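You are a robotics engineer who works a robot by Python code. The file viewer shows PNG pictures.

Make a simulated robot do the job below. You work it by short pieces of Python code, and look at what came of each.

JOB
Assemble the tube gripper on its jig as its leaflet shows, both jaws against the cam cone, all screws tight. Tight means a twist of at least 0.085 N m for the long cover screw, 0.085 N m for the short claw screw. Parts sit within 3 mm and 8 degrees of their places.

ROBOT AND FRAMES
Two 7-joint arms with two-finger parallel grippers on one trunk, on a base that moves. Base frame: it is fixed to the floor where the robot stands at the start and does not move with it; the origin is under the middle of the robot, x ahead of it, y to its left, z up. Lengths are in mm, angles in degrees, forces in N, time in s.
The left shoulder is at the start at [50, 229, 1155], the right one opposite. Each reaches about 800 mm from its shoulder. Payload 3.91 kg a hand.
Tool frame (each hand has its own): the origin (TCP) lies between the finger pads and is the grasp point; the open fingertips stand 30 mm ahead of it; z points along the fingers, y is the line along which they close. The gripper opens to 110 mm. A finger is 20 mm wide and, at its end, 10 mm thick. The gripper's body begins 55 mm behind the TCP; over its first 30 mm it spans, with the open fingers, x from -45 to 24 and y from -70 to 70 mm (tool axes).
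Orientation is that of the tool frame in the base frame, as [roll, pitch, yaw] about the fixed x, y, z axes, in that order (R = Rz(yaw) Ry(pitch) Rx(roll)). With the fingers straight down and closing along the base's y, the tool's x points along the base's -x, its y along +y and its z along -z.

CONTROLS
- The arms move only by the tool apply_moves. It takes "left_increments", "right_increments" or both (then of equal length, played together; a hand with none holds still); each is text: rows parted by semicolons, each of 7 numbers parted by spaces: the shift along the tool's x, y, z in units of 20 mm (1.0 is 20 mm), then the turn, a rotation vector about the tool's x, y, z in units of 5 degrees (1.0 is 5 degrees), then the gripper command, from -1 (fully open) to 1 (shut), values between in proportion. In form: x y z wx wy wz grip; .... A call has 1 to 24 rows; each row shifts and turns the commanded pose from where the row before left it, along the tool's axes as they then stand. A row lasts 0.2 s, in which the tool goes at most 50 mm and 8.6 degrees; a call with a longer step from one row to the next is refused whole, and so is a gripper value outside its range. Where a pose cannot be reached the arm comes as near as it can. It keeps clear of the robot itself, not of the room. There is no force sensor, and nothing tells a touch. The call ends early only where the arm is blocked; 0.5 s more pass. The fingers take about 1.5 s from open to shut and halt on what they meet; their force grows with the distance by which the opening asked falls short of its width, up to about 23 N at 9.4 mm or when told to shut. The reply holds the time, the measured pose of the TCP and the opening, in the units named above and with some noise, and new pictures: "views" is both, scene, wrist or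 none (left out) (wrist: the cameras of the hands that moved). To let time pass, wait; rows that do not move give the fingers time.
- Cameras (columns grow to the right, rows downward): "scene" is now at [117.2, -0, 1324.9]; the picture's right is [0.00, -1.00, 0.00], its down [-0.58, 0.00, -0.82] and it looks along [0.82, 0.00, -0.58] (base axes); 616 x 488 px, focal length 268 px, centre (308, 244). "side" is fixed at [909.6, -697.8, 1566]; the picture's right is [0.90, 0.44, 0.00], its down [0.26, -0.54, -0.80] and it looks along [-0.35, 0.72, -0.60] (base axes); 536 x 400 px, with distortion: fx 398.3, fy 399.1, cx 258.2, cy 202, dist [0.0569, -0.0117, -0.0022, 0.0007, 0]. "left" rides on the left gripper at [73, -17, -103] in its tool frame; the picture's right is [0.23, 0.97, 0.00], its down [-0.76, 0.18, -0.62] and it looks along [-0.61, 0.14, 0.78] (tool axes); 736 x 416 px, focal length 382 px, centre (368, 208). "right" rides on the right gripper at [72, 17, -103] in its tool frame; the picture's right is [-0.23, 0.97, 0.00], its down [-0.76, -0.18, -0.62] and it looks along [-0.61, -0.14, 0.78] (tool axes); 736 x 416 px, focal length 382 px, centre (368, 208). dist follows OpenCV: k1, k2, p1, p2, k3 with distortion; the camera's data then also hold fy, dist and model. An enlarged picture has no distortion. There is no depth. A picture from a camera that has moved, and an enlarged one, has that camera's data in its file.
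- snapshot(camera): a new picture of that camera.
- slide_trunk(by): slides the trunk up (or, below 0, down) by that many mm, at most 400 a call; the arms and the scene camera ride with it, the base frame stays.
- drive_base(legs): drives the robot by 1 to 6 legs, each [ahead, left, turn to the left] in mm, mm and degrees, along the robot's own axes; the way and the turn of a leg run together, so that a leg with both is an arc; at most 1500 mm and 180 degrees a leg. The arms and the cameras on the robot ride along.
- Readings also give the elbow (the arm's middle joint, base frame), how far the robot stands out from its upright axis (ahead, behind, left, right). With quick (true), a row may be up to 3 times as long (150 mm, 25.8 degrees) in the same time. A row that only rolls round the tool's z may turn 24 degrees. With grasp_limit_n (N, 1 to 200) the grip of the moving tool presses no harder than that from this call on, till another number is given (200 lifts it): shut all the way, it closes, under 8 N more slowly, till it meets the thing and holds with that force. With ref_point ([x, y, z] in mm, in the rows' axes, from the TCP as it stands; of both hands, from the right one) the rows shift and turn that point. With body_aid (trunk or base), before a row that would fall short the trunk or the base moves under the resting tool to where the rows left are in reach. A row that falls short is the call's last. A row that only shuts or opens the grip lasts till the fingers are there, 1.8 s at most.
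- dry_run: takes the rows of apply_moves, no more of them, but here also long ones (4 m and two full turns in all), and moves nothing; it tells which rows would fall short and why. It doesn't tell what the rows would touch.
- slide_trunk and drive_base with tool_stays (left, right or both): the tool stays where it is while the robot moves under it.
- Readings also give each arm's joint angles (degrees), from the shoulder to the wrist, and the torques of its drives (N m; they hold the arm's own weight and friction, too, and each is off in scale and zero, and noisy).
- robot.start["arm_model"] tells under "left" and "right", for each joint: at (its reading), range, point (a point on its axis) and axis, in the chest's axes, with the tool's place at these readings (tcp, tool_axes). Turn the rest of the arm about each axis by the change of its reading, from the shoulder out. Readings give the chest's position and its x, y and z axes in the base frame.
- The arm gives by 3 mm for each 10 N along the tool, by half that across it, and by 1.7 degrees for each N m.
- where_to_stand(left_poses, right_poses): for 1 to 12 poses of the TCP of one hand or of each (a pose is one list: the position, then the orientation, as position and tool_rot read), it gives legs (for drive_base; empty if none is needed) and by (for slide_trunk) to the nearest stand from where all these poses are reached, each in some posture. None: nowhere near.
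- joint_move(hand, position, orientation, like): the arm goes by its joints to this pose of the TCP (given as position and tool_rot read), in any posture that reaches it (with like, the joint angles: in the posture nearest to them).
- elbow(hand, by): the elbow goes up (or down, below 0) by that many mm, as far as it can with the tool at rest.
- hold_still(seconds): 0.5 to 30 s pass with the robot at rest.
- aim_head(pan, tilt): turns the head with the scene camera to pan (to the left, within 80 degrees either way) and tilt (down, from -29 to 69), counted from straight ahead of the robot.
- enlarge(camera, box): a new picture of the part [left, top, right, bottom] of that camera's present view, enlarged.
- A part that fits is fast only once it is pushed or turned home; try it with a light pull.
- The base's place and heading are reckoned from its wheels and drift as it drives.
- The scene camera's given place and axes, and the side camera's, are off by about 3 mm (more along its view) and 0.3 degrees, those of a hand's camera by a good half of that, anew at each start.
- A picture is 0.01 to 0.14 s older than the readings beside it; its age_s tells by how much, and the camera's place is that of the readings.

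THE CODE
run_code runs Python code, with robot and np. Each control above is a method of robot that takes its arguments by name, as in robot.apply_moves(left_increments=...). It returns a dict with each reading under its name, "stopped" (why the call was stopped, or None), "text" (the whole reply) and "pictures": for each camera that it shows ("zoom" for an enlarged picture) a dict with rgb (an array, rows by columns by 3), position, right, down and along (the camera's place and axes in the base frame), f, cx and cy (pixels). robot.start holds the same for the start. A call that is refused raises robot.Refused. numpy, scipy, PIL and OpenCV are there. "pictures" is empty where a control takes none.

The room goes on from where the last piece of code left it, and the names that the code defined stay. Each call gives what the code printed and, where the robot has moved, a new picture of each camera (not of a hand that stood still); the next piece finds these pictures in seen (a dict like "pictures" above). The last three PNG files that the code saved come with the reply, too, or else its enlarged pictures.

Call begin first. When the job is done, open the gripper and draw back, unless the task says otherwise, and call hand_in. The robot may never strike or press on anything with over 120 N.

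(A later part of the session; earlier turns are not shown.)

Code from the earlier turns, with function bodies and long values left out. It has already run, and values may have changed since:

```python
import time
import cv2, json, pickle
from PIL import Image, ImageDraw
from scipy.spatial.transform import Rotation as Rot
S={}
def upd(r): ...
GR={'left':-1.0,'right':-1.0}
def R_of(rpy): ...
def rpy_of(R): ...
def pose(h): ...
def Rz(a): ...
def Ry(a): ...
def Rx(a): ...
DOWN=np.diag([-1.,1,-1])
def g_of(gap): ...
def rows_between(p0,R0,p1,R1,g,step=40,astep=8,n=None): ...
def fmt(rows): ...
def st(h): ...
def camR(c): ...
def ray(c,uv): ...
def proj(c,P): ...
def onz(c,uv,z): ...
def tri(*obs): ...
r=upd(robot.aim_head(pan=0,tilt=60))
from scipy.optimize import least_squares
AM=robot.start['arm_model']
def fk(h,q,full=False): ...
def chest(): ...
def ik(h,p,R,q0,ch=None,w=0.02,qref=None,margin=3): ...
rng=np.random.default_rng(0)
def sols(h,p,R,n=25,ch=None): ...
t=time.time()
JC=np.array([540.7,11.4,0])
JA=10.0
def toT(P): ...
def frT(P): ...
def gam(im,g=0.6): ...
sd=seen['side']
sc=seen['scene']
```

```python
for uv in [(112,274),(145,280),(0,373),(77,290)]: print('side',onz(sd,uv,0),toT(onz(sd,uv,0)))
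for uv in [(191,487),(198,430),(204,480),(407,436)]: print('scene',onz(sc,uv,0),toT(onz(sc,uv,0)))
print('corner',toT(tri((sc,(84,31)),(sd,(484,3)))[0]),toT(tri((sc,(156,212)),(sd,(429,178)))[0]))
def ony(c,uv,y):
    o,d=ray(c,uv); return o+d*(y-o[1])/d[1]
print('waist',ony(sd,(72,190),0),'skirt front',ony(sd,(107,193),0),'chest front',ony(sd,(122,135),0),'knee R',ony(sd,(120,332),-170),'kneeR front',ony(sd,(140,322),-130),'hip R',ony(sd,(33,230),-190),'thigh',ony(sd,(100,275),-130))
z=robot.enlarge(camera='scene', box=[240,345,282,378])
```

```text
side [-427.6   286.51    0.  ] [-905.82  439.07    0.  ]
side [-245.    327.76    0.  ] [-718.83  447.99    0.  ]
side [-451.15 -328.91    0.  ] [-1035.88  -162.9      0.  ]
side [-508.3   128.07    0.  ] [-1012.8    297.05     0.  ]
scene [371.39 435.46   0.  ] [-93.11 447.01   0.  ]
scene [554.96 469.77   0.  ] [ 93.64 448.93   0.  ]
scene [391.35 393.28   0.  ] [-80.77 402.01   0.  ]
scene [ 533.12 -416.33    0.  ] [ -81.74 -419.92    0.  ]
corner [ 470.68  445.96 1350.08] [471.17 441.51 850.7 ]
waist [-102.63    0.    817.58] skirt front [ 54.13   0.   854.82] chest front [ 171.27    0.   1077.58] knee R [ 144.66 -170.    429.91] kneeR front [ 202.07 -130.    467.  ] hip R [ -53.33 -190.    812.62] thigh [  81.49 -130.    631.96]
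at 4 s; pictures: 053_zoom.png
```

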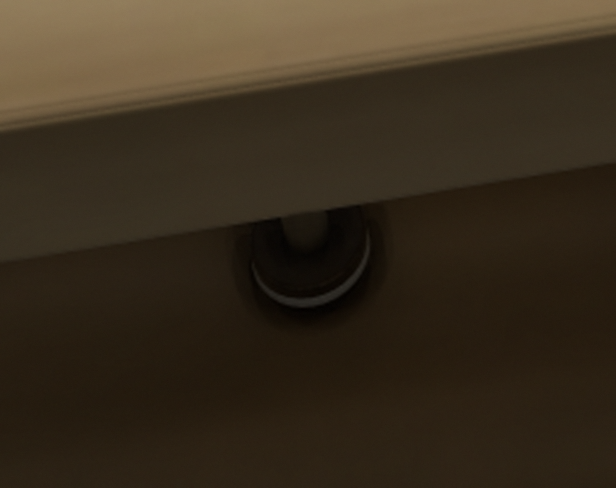

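```python
r=upd(robot.drive_base(legs=[[77,-113,0],[0,0,10]]));print(r['text'])
print(toT(S['left_position']),toT(S['left_elbow']))
for P in ([-130,150,1150],[-150,130,1200]):
  for q,e,m in sols('left',frT(P),Rz(10)@DOWN)[:8]: print(q,toT(e),round(m))
  print()
```

```text
time_s: 6.4
left_position: [495.5, 204.0, 1281.7]
left_tool_rot: [-179.9, -0.1, -170.0]
left_finger_gap: 109.8
left_joint angles: [151.5, -23.4, 136.9, 69.3, 36.2, 100.5, 153.0]
left_joint torques: [10.99, 1.57, -3.87, -5.38, -0.01, -0.02, -0.05]
left_elbow: [255.3, 37.2, 1401.2]
right_position: [496.2, -348.9, 1220.8]
right_tool_rot: [-180.0, -0.1, -170.1]
right_finger_gap: 110.2
right_joint angles: [139.8, 59.1, -104.5, 101.2, -58.8, 112.8, -134.6]
right_joint torques: [9.23, -5.6, 4.31, -2.13, -0.03, 0.0, 0.0]
right_elbow: [327.8, -564.1, 1284.0]
trunk travel left (down, up): [-374.0, 129.0]
robot x, y, heading: [79.4, -115.8, 10.0]
stands out: [513.0, 295.0, 311.0, 552.0]
chest position: [77.6, -113.9, 1153.5]
chest axes: [[0.9847, 0.1741, -0.0001], [-0.1741, 0.9847, -0.0003], [0.0, 0.0003, 1.0]]
head pan, tilt: [0.0, 36.8]
[ -11.07  197.52 1281.7 ] [-276.58   74.97 1401.2 ]
[ 129.21   50.86  -98.45  116.91  -58.02   98.67 -113.36] [-262.66  414.07 1284.43] 16
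[-23.78 138.05  48.29 116.91 134.34 -81.95  53.64] [-318.87  382.25 1368.09] 9
[ -20.72  140.26   44.23  116.9   -43.36   79.67 -128.74] [-327.16  373.6  1379.57] 7
[ 112.17   50.53  -78.24  116.91  116.8  -108.32   72.24] [-233.1   413.01 1237.1 ] 7
[ 108.39   49.93  -73.72  116.91  115.71 -110.62   73.44] [-226.51  411.   1226.19] 4
[ 106.21   49.48  -71.1   116.91  115.08 -112.     74.14] [-222.65  409.5  1219.74] 3
[-16.57 144.    38.45 116.91 140.43 -76.25  47.34] [-339.41  358.3  1396.25] 3
[ 106.21   49.48  -71.1   116.91  115.08 -112.     74.14] [-222.65  409.5  1219.73] 3

[ 139.18   45.99 -100.52  113.21  -48.93  100.09 -112.28] [-275.22  395.45 1324.6 ] 15
[ 138.6    46.06  -99.85  113.22  130.85 -100.38   68.  ] [-273.8   395.68 1323.05] 15
[ 134.65   46.42  -95.06  113.21  -50.55  102.58 -110.14] [-264.49  396.99 1312.36] 12
[ 126.12   46.41  -84.82  113.22  126.63 -107.32   73.72] [-244.77  396.94 1289.24] 8
[ 126.04   46.4   -84.73  113.22  126.6  -107.37   73.76] [-244.58  396.92 1289.02] 8
[ 119.98   45.75  -77.4   113.21  -55.24  110.96 -103.54] [-230.74  394.59 1272.15] 4
[-15.06 144.    47.06 113.21 144.59 -84.91  51.15] [-347.46  356.51 1400.29] 3
[ 118.28   45.46  -75.33  113.21  -55.75  112.   -102.77] [-226.81  393.54 1267.28] 3
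at 6 s; pictures: scene, right, left, side
```

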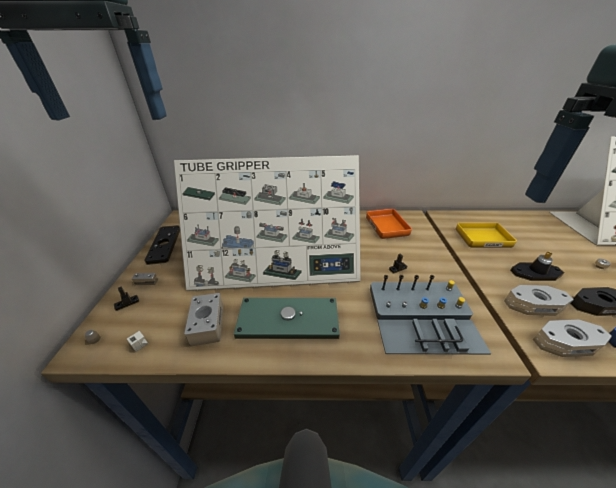

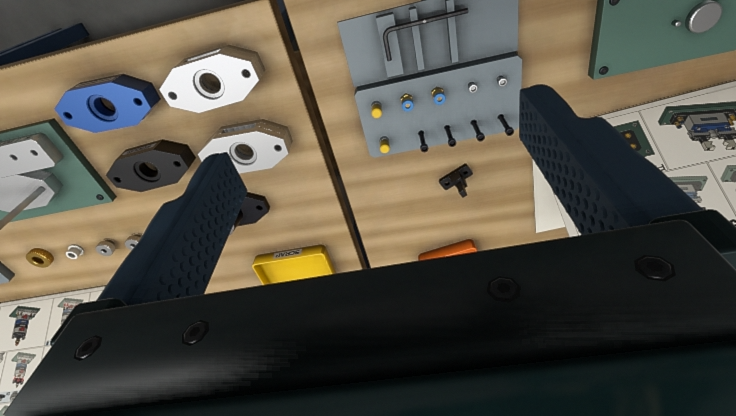

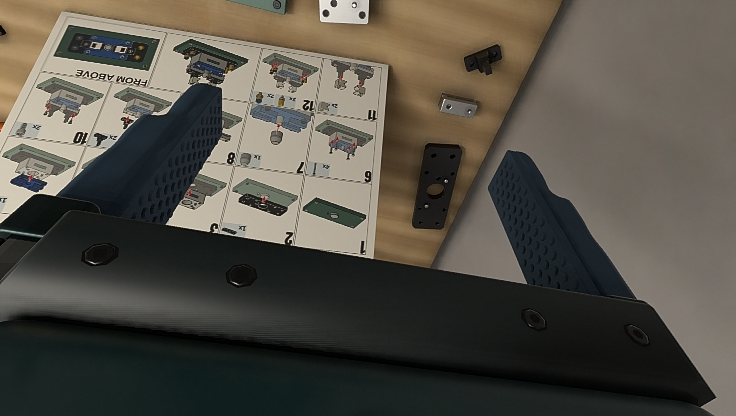

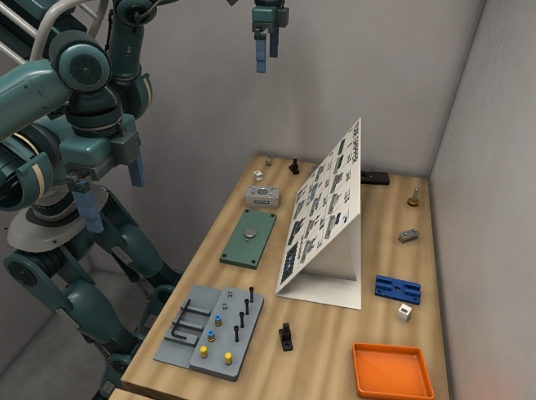

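```python
r=upd(robot.drive_base(legs=[[0,-150,0]]))
print(toT(S['left_position']),toT(S['left_elbow']),toT(S['chest position']))
P=frT([-50,20,1200]);R=Rz(10)@DOWN
ss=sols('left',P,R)
for q,e,m in ss[:8]: print(q,toT(e),round(m))
q,e,pts=ik('left',P,R,[135,35,-100,90,-45,100,-110]);print(q,e,toT(pts[3]))
r=upd(robot.joint_move(hand='left',position=list(map(float,P)),orientation=list(map(float,rpy_of(R))),like=list(map(float,q))))
print(r['text'])
```

```text
[  -9.92   43.38 1282.  ] [-278.89  -74.6  1402.3 ] [-478.66 -195.75 1153.9 ]
[ -40.36  138.51   65.06   93.8   -53.96   98.4  -133.05] [-263.35  224.56 1334.65] 8
[-38.31 139.29  62.01  93.8  127.5  -96.94  45.87] [-267.77  221.59 1341.63] 8
[ 119.18   44.3   -86.12   93.81  113.84 -112.     55.04] [-222.68  234.96 1270.13] 3
[ 119.18   44.3   -86.11   93.81  113.84 -112.     55.04] [-222.68  234.96 1270.13] 3
[ 119.18   44.3   -86.11   93.81  113.84 -112.     55.04] [-222.68  234.96 1270.13] 3
[ 119.18   44.3   -86.11   93.81  113.84 -112.     55.04] [-222.68  234.96 1270.13] 3
[-29.66 144.    48.63  93.8  134.86 -90.53  40.26] [-288.04  202.9  1373.07] 3
[ 119.18   44.3   -86.12   93.81  113.84 -112.     55.04] [-222.68  234.96 1270.13] 3
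[ 132.41   43.41 -104.56   93.81  -58.65  103.28 -129.74] 0.003350337967542896 [-248.4   231.75 1311.11]
Traceback (most recent call last):
  File "code13", line 7, in <module>
    r=upd(robot.joint_move(hand='left',position=list(map(float,P)),orientation=list(map(float,rpy_of(R))),like=list(map(float,q))))
          ~~~~~~~~~~~~~~~~^^^^^^^^^^^^^^^^^^^^^^^^^^^^^^^^^^^^^^^^^^^^^^^^^^^^^^^^^^^^^^^^^^^^^^^^^^^^^^^^^^^^^^^^^^^^^^^^^^^^^^^^
Refused: it found no way there; nothing moved
at 9 s; pictures: scene, right, left, side
```

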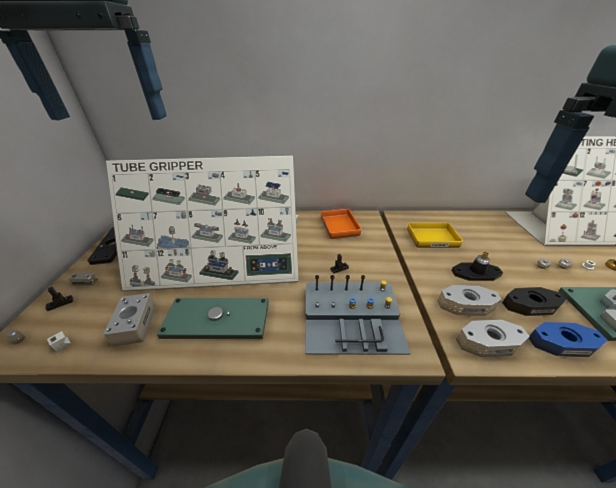

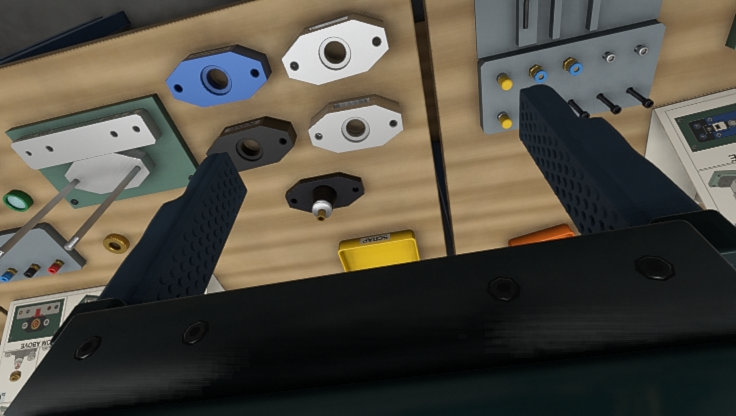

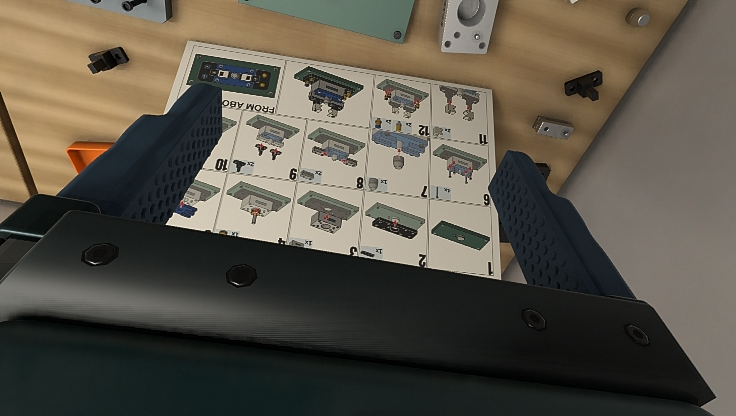

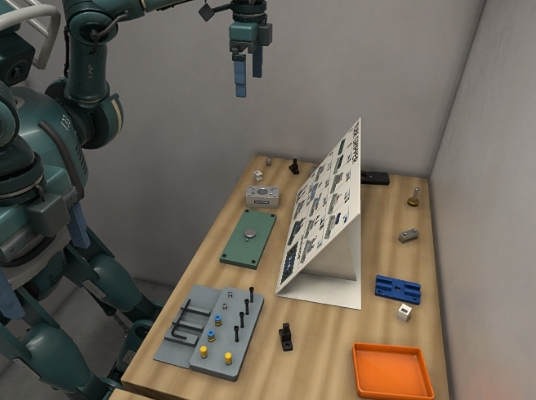

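```python
def fkw(h,q):
    cp,cR=chest();p,R,pts=fk(h,q,True);return cR@p+cp,cR@R,pts@cR.T+cp
qs=[S['left_joint angles'],[135,-3,130,25,36,50,120],[135,5,15,12,-10,30,0],[135,15,-100,30,-58,55,-100],[132.4,43.4,-104.6,93.8,-58.6,103.3,-129.7]]
for a,b in zip(qs[:-1],qs[1:]):
    for s in np.linspace(0,1,5):
        q=np.array(a)*(1-s)+np.array(b)*s
        p,R,pts=fkw('left',q);print(toT(p),toT(pts[3]),toT(pts[5]))
    print()
```

```text
[ -11.48   43.88 1282.3 ] [-277.29  -77.73 1401.75] [ -11.5    43.75 1472.3 ]
[  60.02   79.41 1308.09] [-255.41  -51.15 1397.89] [   9.56   57.04 1489.89]
[ 124.28  112.68 1345.41] [-234.79  -23.89 1390.19] [  26.91   71.5  1503.28]
[ 176.87  141.32 1391.73] [-216.05    3.83 1378.89] [  40.62   86.08 1512.07]
[ 214.7   162.51 1443.18] [-199.73   31.78 1364.34] [  50.81   99.73 1515.98]

[ 214.7   162.51 1443.18] [-199.73   31.78 1364.34] [  50.81   99.73 1515.98]
[ 129.63  280.01 1558.08] [-206.09   46.9  1370.61] [  10.19  132.29 1561.17]
[  28.93  296.15 1682.31] [-213.56   57.17 1377.15] [ -24.92  134.59 1598.06]
[ -34.97  228.18 1774.82] [-220.05   62.73 1382.56] [ -43.87  118.99 1619.58]
[ -34.33  130.19 1811.43] [-223.82   64.87 1385.66] [ -44.11  101.49 1623.87]

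[ -34.33  130.19 1811.43] [-223.82   64.87 1385.66] [ -44.11  101.49 1623.87]
[ -64.74   31.64 1818.43] [-224.16   68.45 1385.44] [ -62.45   90.79 1637.89]
[ -20.41  -72.08 1762.58] [-221.07   73.23 1381.89] [ -60.04   63.58 1635.58]
[  78.32 -111.2  1647.7 ] [-215.8    81.31 1375.38] [ -32.15   38.61 1609.54]
[ 176.17  -46.99 1506.05] [-210.35   93.92 1366.82] [  14.07   37.05 1558.6 ]

[ 176.17  -46.99 1506.05] [-210.35   93.92 1366.82] [  14.07   37.05 1558.6 ]
[ 144.5   -54.61 1418.13] [-214.7   131.17 1357.12] [  13.37   31.2  1525.55]
[  92.54  -44.49 1332.97] [-222.54  166.91 1344.42] [   3.04   26.32 1484.87]
[  25.44  -18.42 1258.4 ] [-233.79  200.6  1328.97] [ -17.89   22.55 1438.8 ]
[ -50.11   20.04 1199.81] [-248.35  231.71 1311.1 ] [ -49.98   19.99 1389.81]
at 9 s; pictures: none, as the robot has not moved
```

```python
def jm(h,P,R,q=None):
    kw=dict(hand=h,position=list(map(float,P)),orientation=list(map(float,rpy_of(R))))
    if q is not None: kw['like']=list(map(float,q))
    return upd(robot.joint_move(**kw))
def jq(h,q):
    p,R,_=fkw(h,q); return jm(h,p,R,q)
for q in [[135,-3,130,25,36,50,120],[135,3,70,20,10,35,60],[135,5,15,20,-10,30,0],[135,10,-45,22,-35,40,-50],[135,15,-100,30,-58,55,-100],[132.4,43.4,-104.6,93.8,-58.6,103.3,-129.7]]:
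    r=jq('left',q);st('left');print(toT(S['left_elbow']))
    if r['stopped']: break
```

```text
left p [724.7, 208.3, 1442.8] rot [115.2, 24.3, 131.9] gap 109.8 j [134.3, -3.1, 126.5, 24.3, 39.9, 51.1, 119.3] t 10.6 stop None
[-196.86   29.53 1359.8 ]
left p [499.1, 326.7, 1695.6] rot [16.4, -58.0, -115.9] gap 109.8 j [135.8, 3.2, 74.0, 19.1, 4.8, 35.4, 61.2] t 12.9 stop None
[-218.21   72.59 1377.8 ]
left p [421.4, 135.2, 1831.1] rot [-9.9, -4.5, 13.1] gap 109.8 j [134.7, 4.5, 17.1, 20.8, -12.7, 29.8, 0.5] t 15.3 stop None
[-221.53   63.53 1388.  ]
left p [541.0, -68.2, 1761.7] rot [-9.1, -47.8, 131.9] gap 109.8 j [134.2, 10.4, -43.9, 23.7, -36.6, 39.1, -49.2] t 17.8 stop None
[-218.34   72.41 1381.8 ]
left p [722.9, -6.1, 1506.1] rot [-106.5, 1.8, -108.0] gap 109.8 j [133.5, 15.2, -94.3, 30.1, -63.9, 56.4, -99.2] t 19.9 stop None
[-203.91   94.95 1363.6 ]
left p [487.9, 22.1, 1200.2] rot [-179.9, 0.2, -170.0] gap 109.8 j [132.2, 43.6, -104.1, 93.8, -58.8, 103.5, -129.7] t 22.4 stop None
[-247.9   231.87 1309.2 ]
at 22 s; pictures: scene, left, side
```

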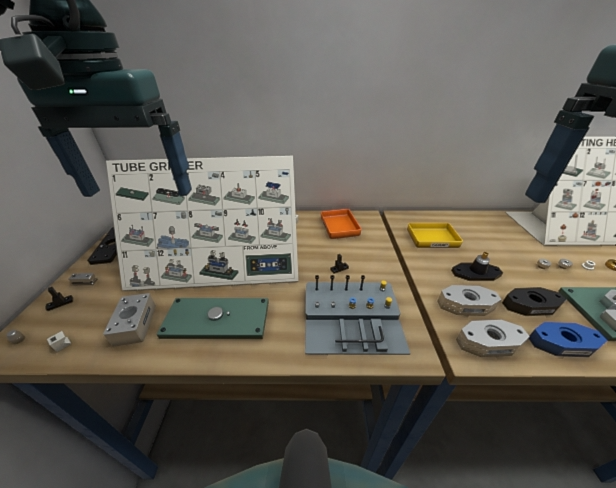

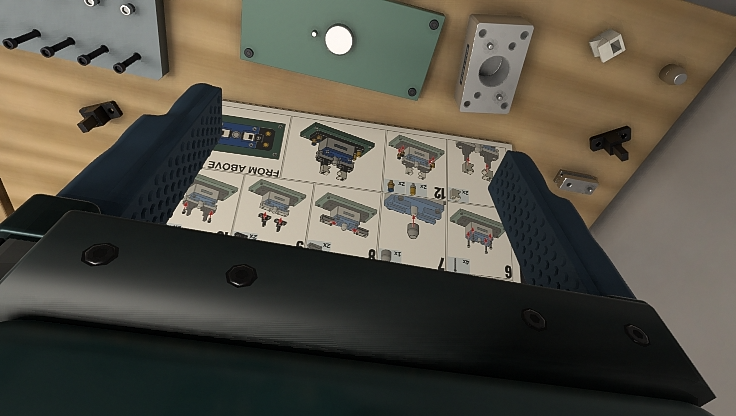

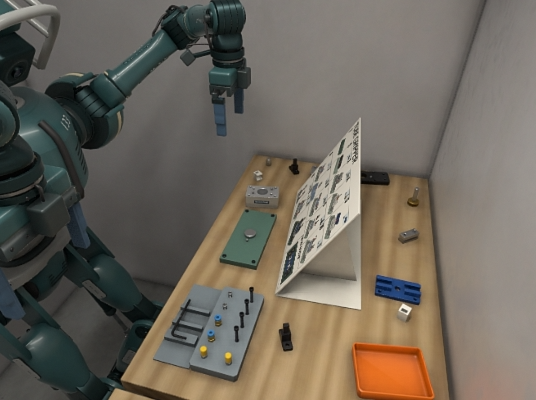

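```python
def am(h,rows,**kw):
    r=upd(robot.apply_moves(**{h+'_increments':fmt(rows)},**kw)); GR[h]=rows[-1][6]; return r
h='left'
for i in range(4):
    am(h,[[0,0,0,0,0,0,-1]]);print(S['time_s'],toT(S['left_position']),S['left_tool_rot'],S['chest position'])
for i in range(6):
    am(h,[[0.015,0,0,0,0,0,-1]]);print(S['time_s'],toT(S['left_position']),S['left_tool_rot'],S['chest position'])
for i in range(6):
    am(h,[[-0.015,0,0,0,0,0,-1]]);print(S['time_s'],toT(S['left_position']),S['left_tool_rot'],S['chest position'])
for i in range(3):
    am(h,[[0,0,1,0,0,0,-1]]);print(S['time_s'],toT(S['left_position']),S['left_tool_rot'],S['chest position'])
for i in range(3):
    upd(robot.hold_still(seconds=1));print(S['time_s'],toT(S['left_position']),S['left_tool_rot'],S['chest position'])
```

```text
22.7 [ -49.86   19.56 1200.  ] [-179.9, 0.2, -169.9] [104.0, -265.0, 1153.7]
23.0 [ -49.76   19.54 1200.  ] [-179.8, 0.2, -169.9] [104.0, -265.0, 1153.7]
23.3 [ -49.68   19.42 1200.  ] [-179.8, 0.2, -169.9] [104.0, -265.0, 1153.7]
23.6 [ -49.68   19.42 1200.  ] [-179.8, 0.2, -169.9] [104.0, -265.0, 1153.7]
23.9 [ -49.68   19.42 1200.  ] [-179.8, 0.2, -169.9] [104.0, -265.0, 1153.7]
24.2 [ -49.68   19.42 1200.  ] [-179.8, 0.2, -169.9] [104.0, -265.0, 1153.7]
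24.6 [ -50.68   19.5  1199.9 ] [-179.8, 0.2, -169.9] [104.0, -265.0, 1153.7]
24.9 [ -50.7   19.4 1200. ] [-179.8, 0.2, -169.9] [104.0, -265.0, 1153.7]
25.2 [ -50.68   19.5  1200.1 ] [-179.8, 0.2, -169.9] [104.0, -265.0, 1153.7]
25.8 [ -51.76   20.3  1201.1 ] [-179.8, 0.2, -169.9] [104.0, -265.0, 1153.7]
26.2 [ -49.77   18.93 1202.  ] [-179.8, 0.2, -169.9] [104.0, -265.0, 1153.7]
26.5 [ -49.77   18.93 1201.9 ] [-179.8, 0.2, -169.9] [104.0, -265.0, 1153.7]
26.8 [ -49.77   18.93 1201.9 ] [-179.8, 0.2, -169.9] [104.0, -265.0, 1153.7]
27.4 [ -48.41   20.31 1200.9 ] [-179.8, 0.2, -169.9] [104.0, -265.0, 1153.7]
28.0 [ -49.25   19.55 1201.7 ] [-179.8, 0.2, -169.9] [104.0, -265.0, 1153.7]
28.3 [ -49.27   19.45 1201.9 ] [-179.8, 0.2, -169.9] [104.0, -265.0, 1153.7]
29.1 [ -47.78   19.29 1183.7 ] [-179.8, 0.2, -169.9] [103.9, -265.1, 1153.7]
29.8 [ -49.29   20.47 1161.1 ] [-179.8, 0.2, -169.9] [104.0, -265.1, 1153.7]
30.3 [ -50.07   20.1  1141.4 ] [-179.9, 0.1, -169.8] [104.2, -264.3, 1152.8]
31.3 [ -50.26   19.62 1141.7 ] [-179.8, 0.1, -169.9] [104.2, -264.5, 1152.8]
32.3 [ -50.26   19.62 1141.7 ] [-179.8, 0.1, -169.9] [104.2, -264.5, 1152.8]
33.3 [ -50.26   19.62 1141.7 ] [-179.8, 0.1, -169.9] [104.2, -264.5, 1152.8]
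at 33 s; pictures: scene, left, side
```

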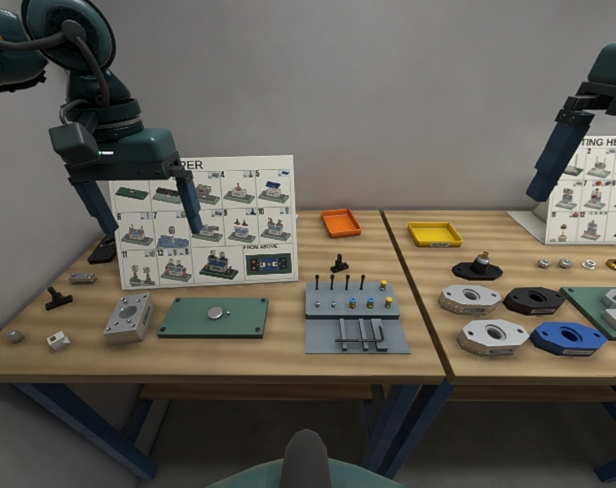

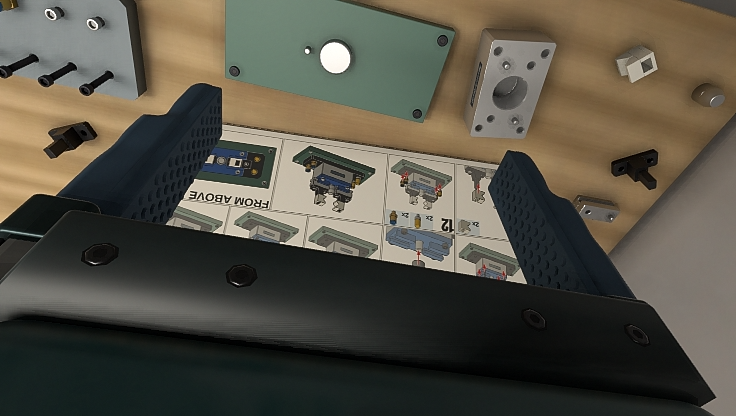

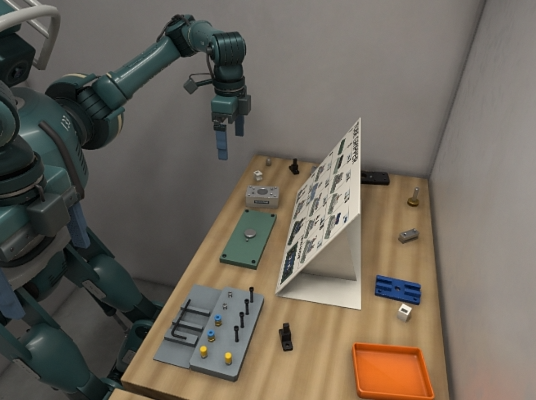

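```python
RT=Rz(JA)
def poseT(h):
    p,R=pose(h); return toT(p),RT.T@R
def D(yaw=0,pitch=0,roll=0):
    "tool down in T frame; pitch>0 tips the fingers forward(+X), roll>0 tips the fingers to the left(+Y); yaw about tool axis first"
    return Rx(roll)@Ry(-pitch)@Rz(yaw)@DOWN
CMD={}
def sync(h): CMD[h]=poseT(h)
sync('left');sync('right')
def stT(h):
    p,R=poseT(h);print(h,'p',p,'err',p-CMD[h][0],'rerr',np.degrees(Rot.from_matrix(R@CMD[h][1].T).as_rotvec()),'gap',S[h+'_finger_gap'],'j',np.round(S[h+'_joint angles']).astype(int),'elb',np.round(toT(S[h+'_elbow'])),'t',S['time_s'],S.get('stopped') or '')
class Stop(Exception): pass
LAST={}
def mv(h,p=None,R=None,g=None,step=35,astep=7.5,n=None,d=None,tail=0,**kw):
    p0,R0=CMD[h]
    p=p0.copy() if p is None else np.array(p,float)
    if d is not None: p=p+np.array(d,float)
    R=R0 if R is None else R
    g=GR[h] if g is None else g
    rows=rows_between(p0,R0,p,R,g,step,astep,n)+[[0]*6+[g]]*tail
    for i in range(0,len(rows),24):
        r=am(h,rows[i:i+24],**kw);LAST['r']=r
        extra=[k for k in r if k not in KNOWN]
        if r['stopped'] or extra:
            print('!!',r['stopped'],{k:r[k] for k in extra});sync(h);stT(h);raise Stop()
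    CMD[h]=(p,R);return r
KNOWN=set(S.keys())|{'pictures','text',"left joints allow a turn about the tool's z of"}
KNOWN-={'cut short'}
def jmT(h,p,R,q=None):
    r=jm(h,frT(p),RT@R,q);CMD[h]=(np.array(p,float),R)
    if r['stopped']: print('!!',r['stopped']);sync(h);raise Stop()
    return r
def camT(c):
    c=dict(c);c['position']=toT(c['position'])
    for k in ('right','down','along'): c[k]=RT.T@np.array(c[k])
    return c
def snap(cam):
    r=robot.snapshot(camera=cam);return camT(r['pictures'][cam])
SZ={'left':(736,416),'right':(736,416),'scene':(616,488),'side':(536,400)}
def zoom(cam,P,size,c=None):
    c=c or snap(cam)
    uv=proj(c,P);dist=(np.array(P)-c['position'])@camR(c)[:,2]
    W,H=SZ[cam];hh=max(size/2*c['f']/dist,H/12);ww=hh*W/H
    ww=min(ww,W/2);hh=min(hh,H/2)
    u=np.clip(uv[0],ww,W-ww);v=np.clip(uv[1],hh,H-hh)
    r=robot.enlarge(camera=cam,box=[float(u-ww),float(v-hh),float(u+ww),float(v+hh)])
    return camT(r['pictures']['zoom'])
def warp(c,O,ex,ey,w,h,s):
    "picture of the plane through O, columns along ex, rows along ey, w x h mm, s px/mm"
    xs=(np.arange(int(w*s))+0.5)/s-w/2;ys=(np.arange(int(h*s))+0.5)/s-h/2
    X,Y=np.meshgrid(xs,ys);P=np.array(O,float)+X[...,None]*np.array(ex,float)+Y[...,None]*np.array(ey,float)
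    uv=proj(c,P.reshape(-1,3)).reshape(X.shape+(2,)).astype(np.float32)
    return cv2.remap(c['rgb'],uv[...,0]-PIX,uv[...,1]-PIX,cv2.INTER_CUBIC)
PIX=0.5
def save(im,name='a.png'): Image.fromarray(im).save(name)
LBL=np.array([84,252,852.]);LBR=np.array([112.5,-168,853]);LTR=np.array([261,-157,1113.]);LTL=np.array([228,258,1112.])
lex=(LBR-LBL)/np.linalg.norm(LBR-LBL);ley=(LBL-LTL)/np.linalg.norm(LBL-LTL)
def leafpt(a,b): return LTL+a*(LBR-LBL)+b*(LBL-LTL)
mv('left',[-40,60,1090],D(0,25));stT('left')
c=snap('left');save(warp(c,leafpt(.5,.5),lex,ley,440,320,2.5))
```

```text
left p [ -38.32   59.66 1090.2 ] err [ 1.68 -0.34  0.2 ] rerr [0.36 0.1  0.07] gap 109.8 j [ 127   63 -110  122  -91   79 -121] elb [-299.  302. 1242.] t 34.7
at 35 s; pictures: scene, left, side, a.png
```

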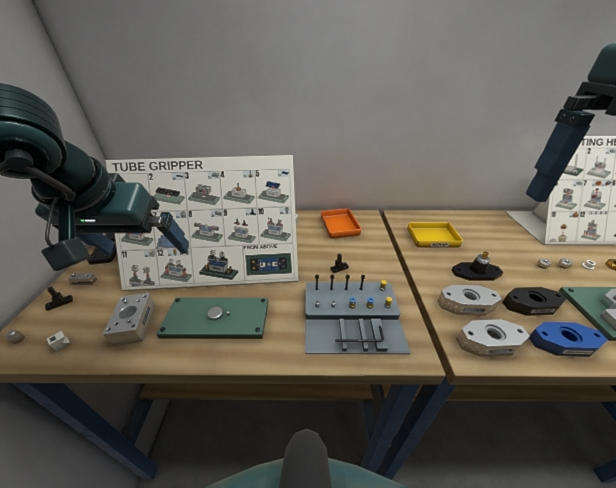

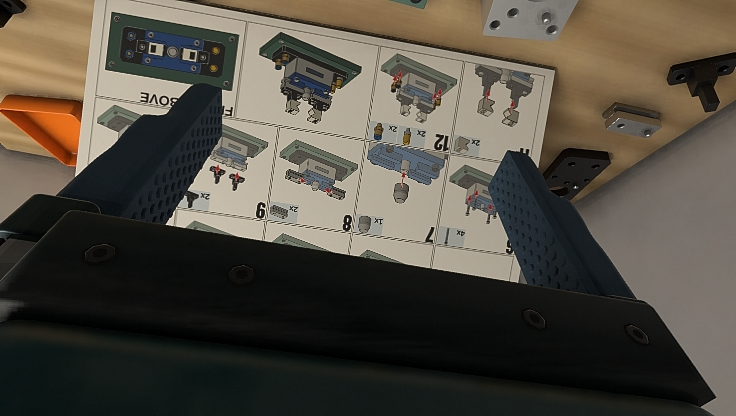

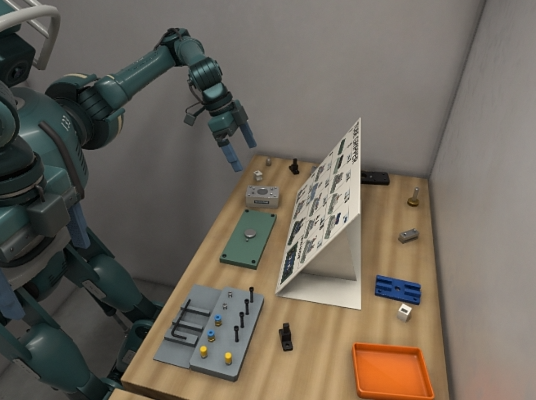

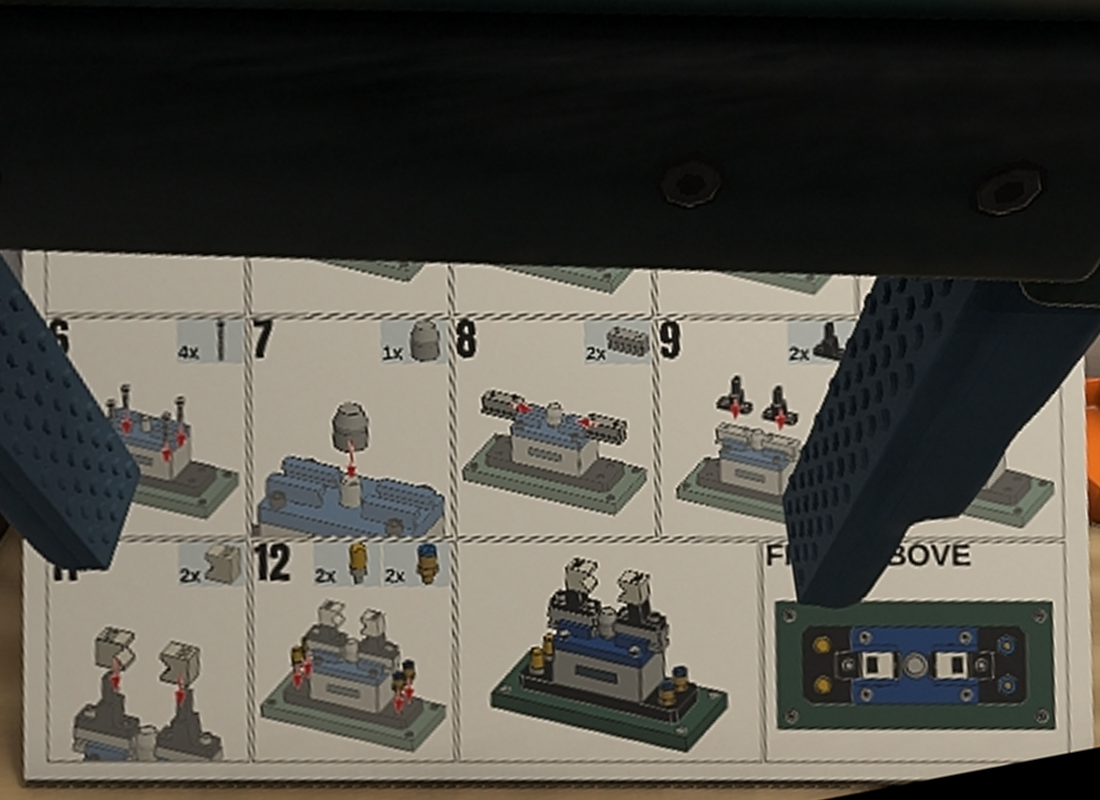

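```python
def cell(px,py,w=90,h=90,s=7):
    P=leafpt(.5,.5)+(px/2.5-220)*lex+(py/2.5-160)*ley
    z=zoom('left',P,h*1.15);return warp(z,P,lex,ley,w,h,s)
save(np.hstack([cell(555,430),cell(350,430)]),'a.png')
save(np.hstack([cell(145,655),cell(355,655)]),'b.png')
save(np.vstack([cell(605,655,125,88,7),cell(915,665,125,60,7)]),'c.png')
```

```text
at 35 s; pictures: a.png, b.png, c.png
```

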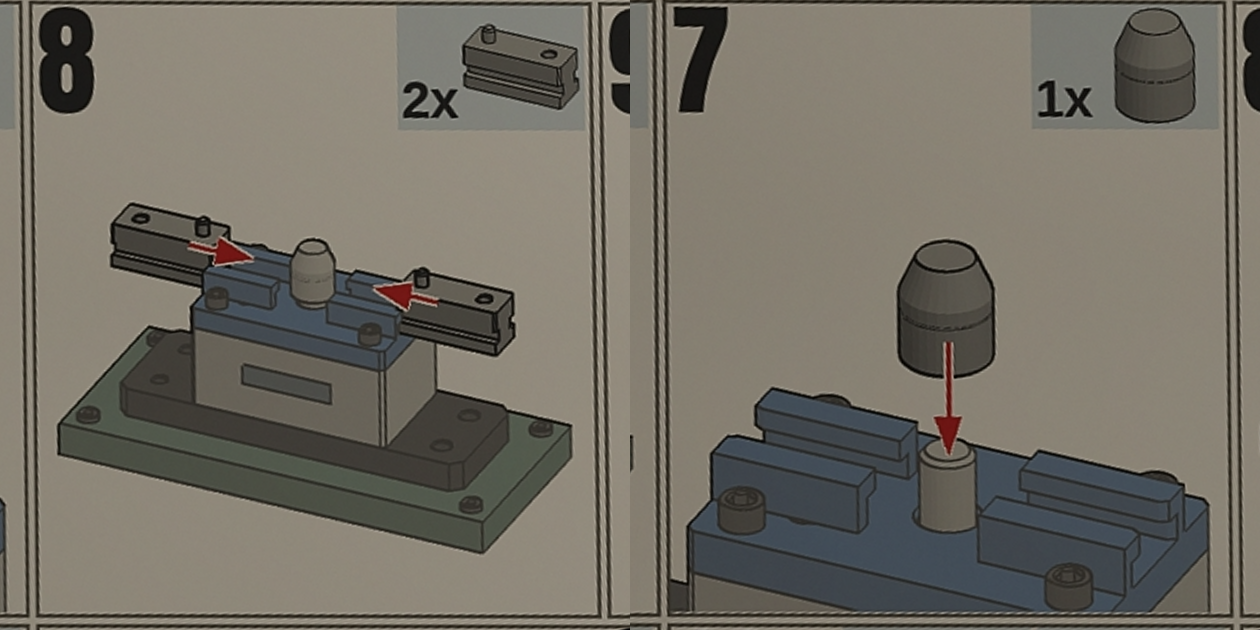

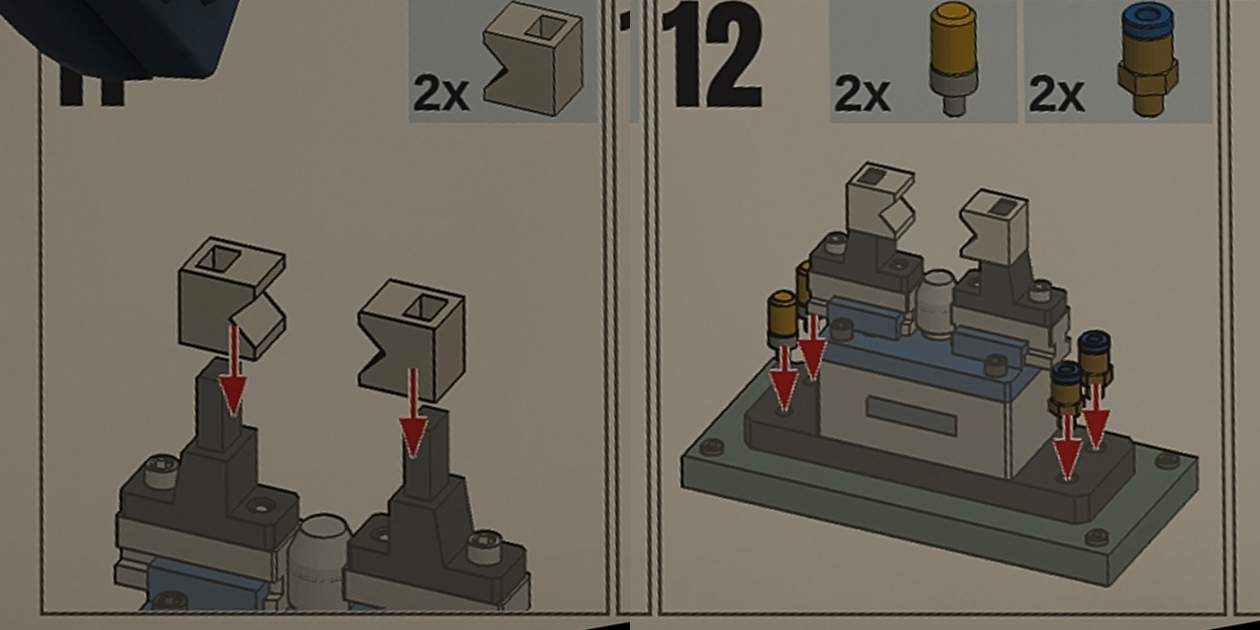

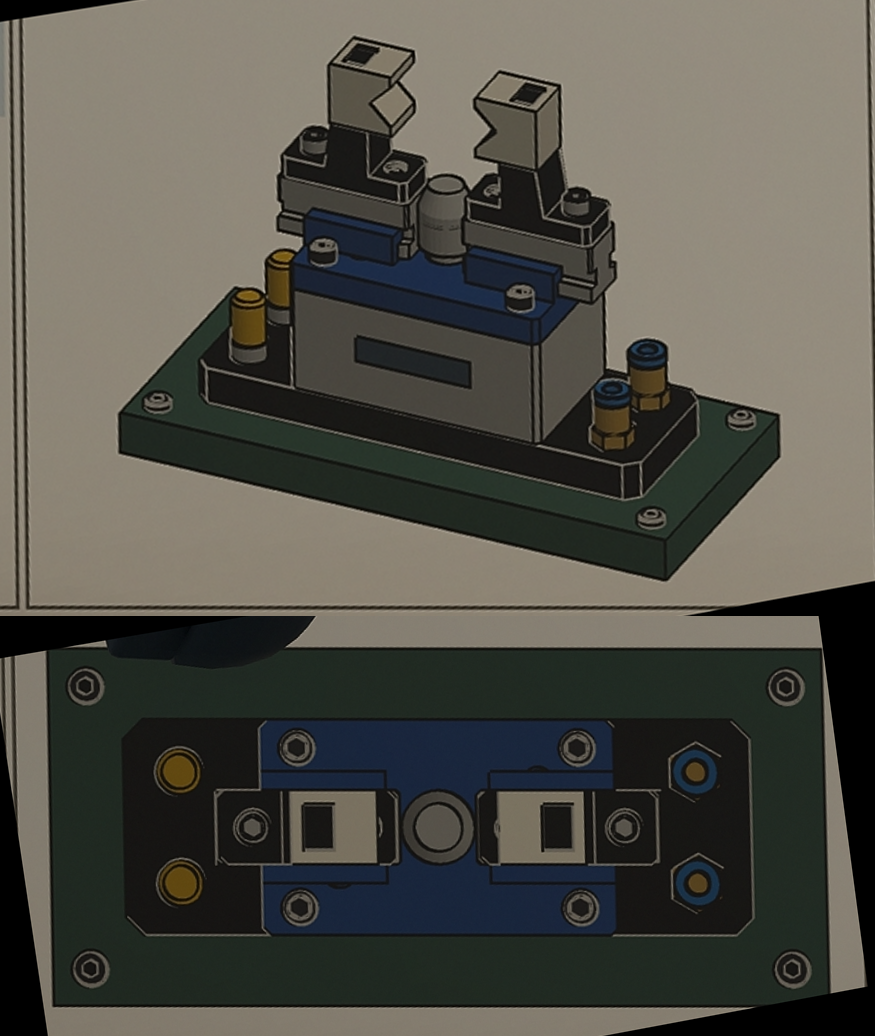

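```python
mv('left',[30,60,1170],D(0,35));stT('left')
save(np.hstack([cell(350,205),cell(555,205)]),'a.png')
save(np.hstack([cell(150,205),cell(150,430)]),'b.png')
mv('left',[30,-40,1170],D(0,35));stT('left')
save(np.vstack([np.hstack([cell(760,205),cell(965,205)]),np.hstack([cell(760,430),cell(965,430)])]),'c.png')
```

```text
left p [  30.11   60.19 1170.  ] err [0.11 0.19 0.  ] rerr [0.25 0.4  0.07] gap 109.8 j [ 129   56 -106  108  -92   78 -128] elb [-275.  278. 1268.] t 35.9 
left p [  31.58  -40.3  1169.1 ] err [ 1.58 -0.3  -0.9 ] rerr [0.25 0.4  0.17] gap 109.8 j [ 128   40 -105  106  -91   77 -114] elb [-229.  217. 1303.] t 37.1
at 37 s; pictures: scene, left, side, a.png, b.png, c.png
```

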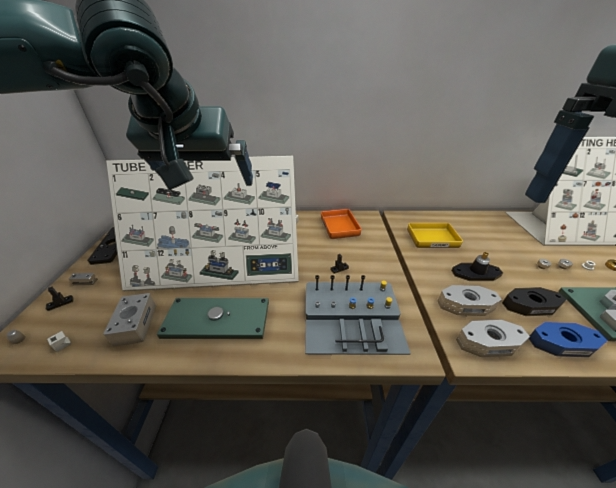

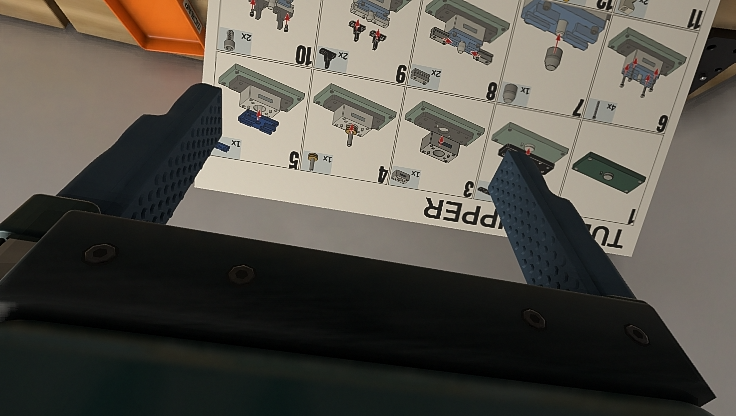

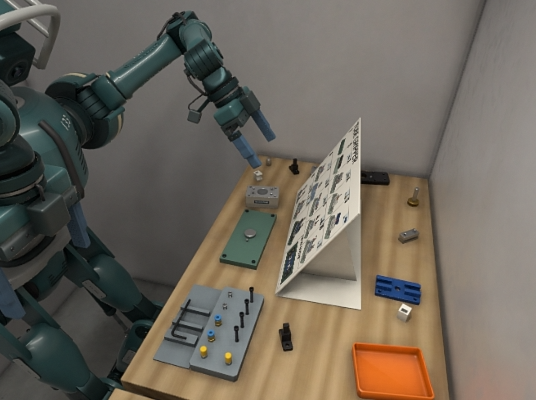

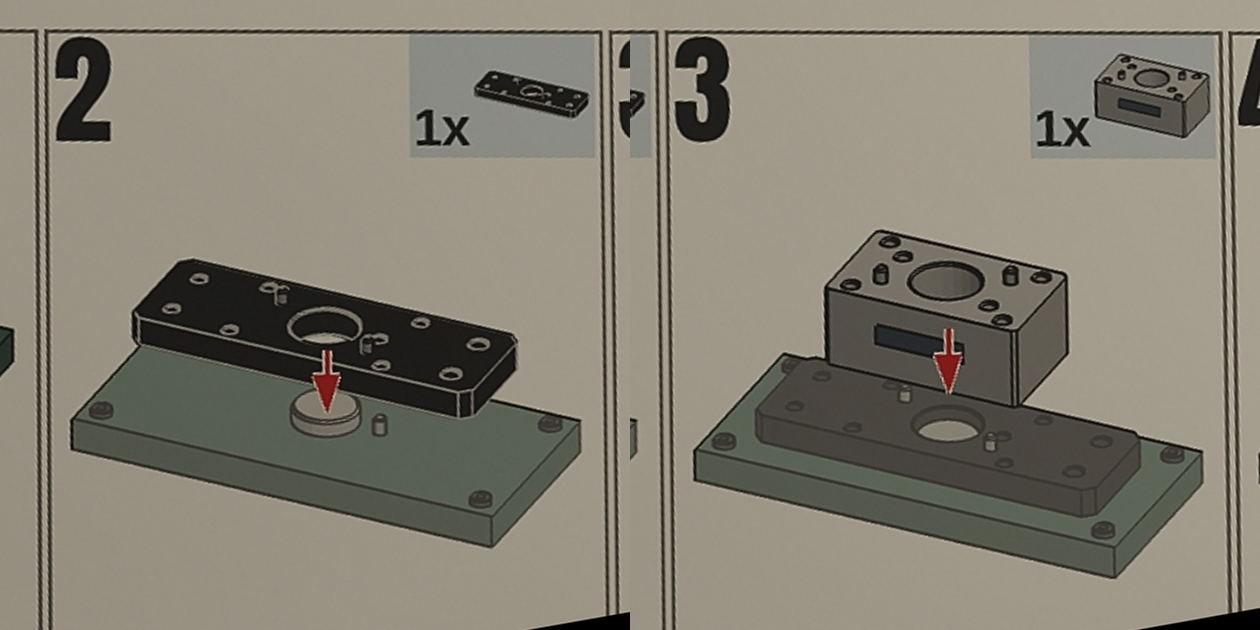

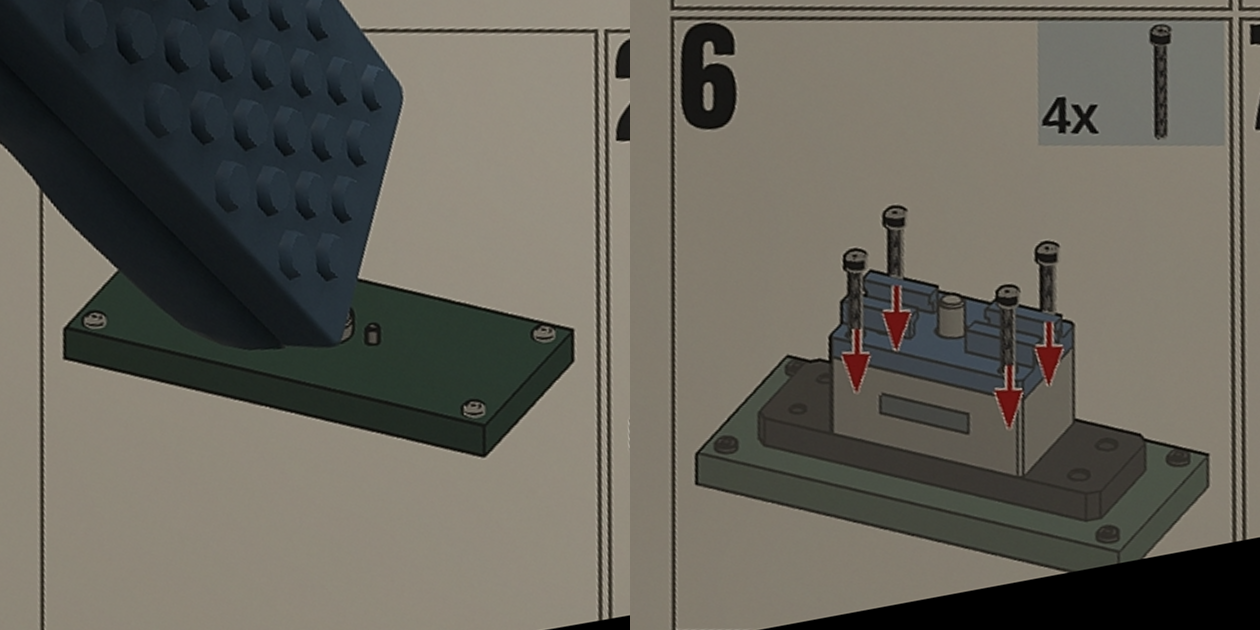

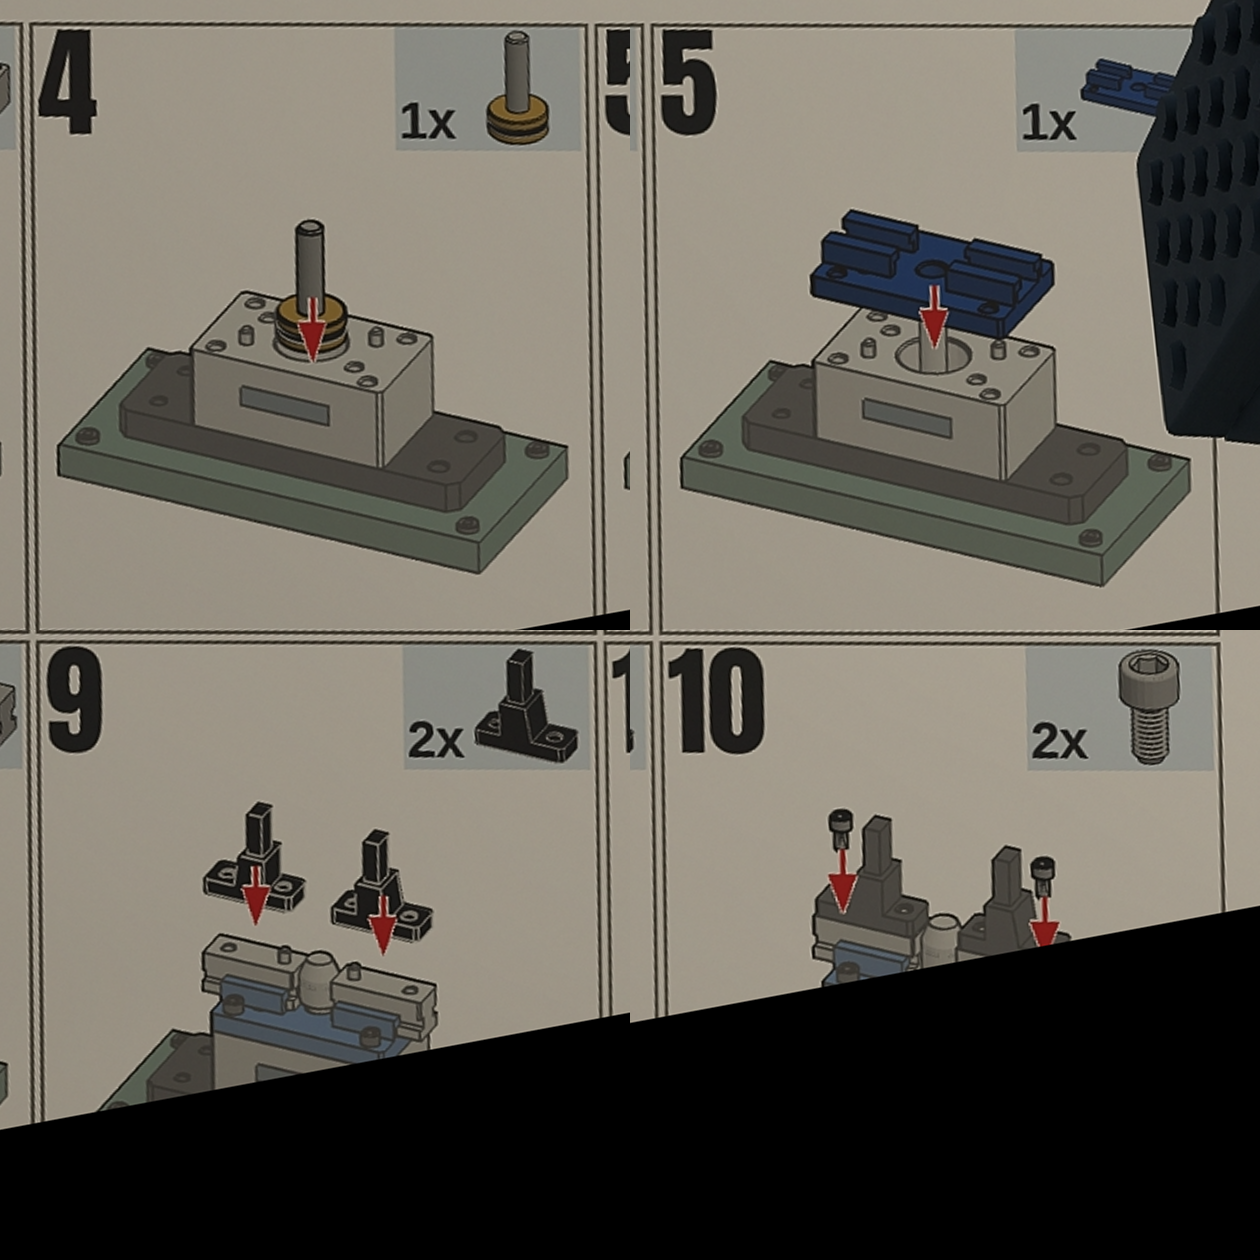

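```python
mv('left',[-30,0,1100],D(0,10));mv('left',[0,0,1000],D(0));stT('left')
def top(cam,P,w,h=None,s=None,zs=None,c=None):
    "rectified view from above: up=+X, right=-Y"
    h=h or w; s=s or 700/max(w,h)
    z=c or zoom(cam,P,zs or max(w,h)*1.25)
    return warp(z,P,[0,-1,0],[-1,0,0],w,h,s),z,s
def grid(im,P,s,step=10,col=(255,255,0)):
    im=np.ascontiguousarray(im).copy();H,W=im.shape[:2]
    for y in np.arange(np.ceil((P[1]-W/2/s)/step)*step,P[1]+W/2/s,step):
        u=int(round(W/2-(y-P[1])*s-.5));cv2.line(im,(u,0),(u,8),col,1);cv2.putText(im,'%g'%y,(u-12,20),0,0.38,col,1,cv2.LINE_AA)
        for x in np.arange(np.ceil((P[0]-H/2/s)/step)*step,P[0]+H/2/s,step):
            v=int(round(H/2-(x-P[0])*s-.5));cv2.circle(im,(u,v),1,col,-1)
    for x in np.arange(np.ceil((P[0]-H/2/s)/step)*step,P[0]+H/2/s,step):
        v=int(round(H/2-(x-P[0])*s-.5));cv2.line(im,(0,v),(8,v),col,1);cv2.putText(im,'%g'%x,(10,v+4),0,0.38,col,1,cv2.LINE_AA)
    return im
def topg(cam,P,w,h=None,s=None,step=10,g=0.75,c=None,zs=None):
    im,z,s=top(cam,P,w,h,s,c=c,zs=zs);return grid(gam(im,g),P,s,step)
c=snap('left')
save(topg('left',[0,0,867],240,130,5,c=c),'a.png')
save(topg('left',[0,-8,872],60,45,16,step=5),'b.png')
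save(topg('left',[38,95,867],30,30,20,step=5),'c.png')
```

```text
left p [  0.93  -0.47 999.3 ] err [ 0.93 -0.47 -0.7 ] rerr [ 0.3  0.2 -0.1] gap 109.8 j [ 111   41 -113   98  -75   80 -128] elb [-197.  223. 1237.] t 39.6
at 40 s; pictures: scene, left, side, a.png, b.png, c.png
```

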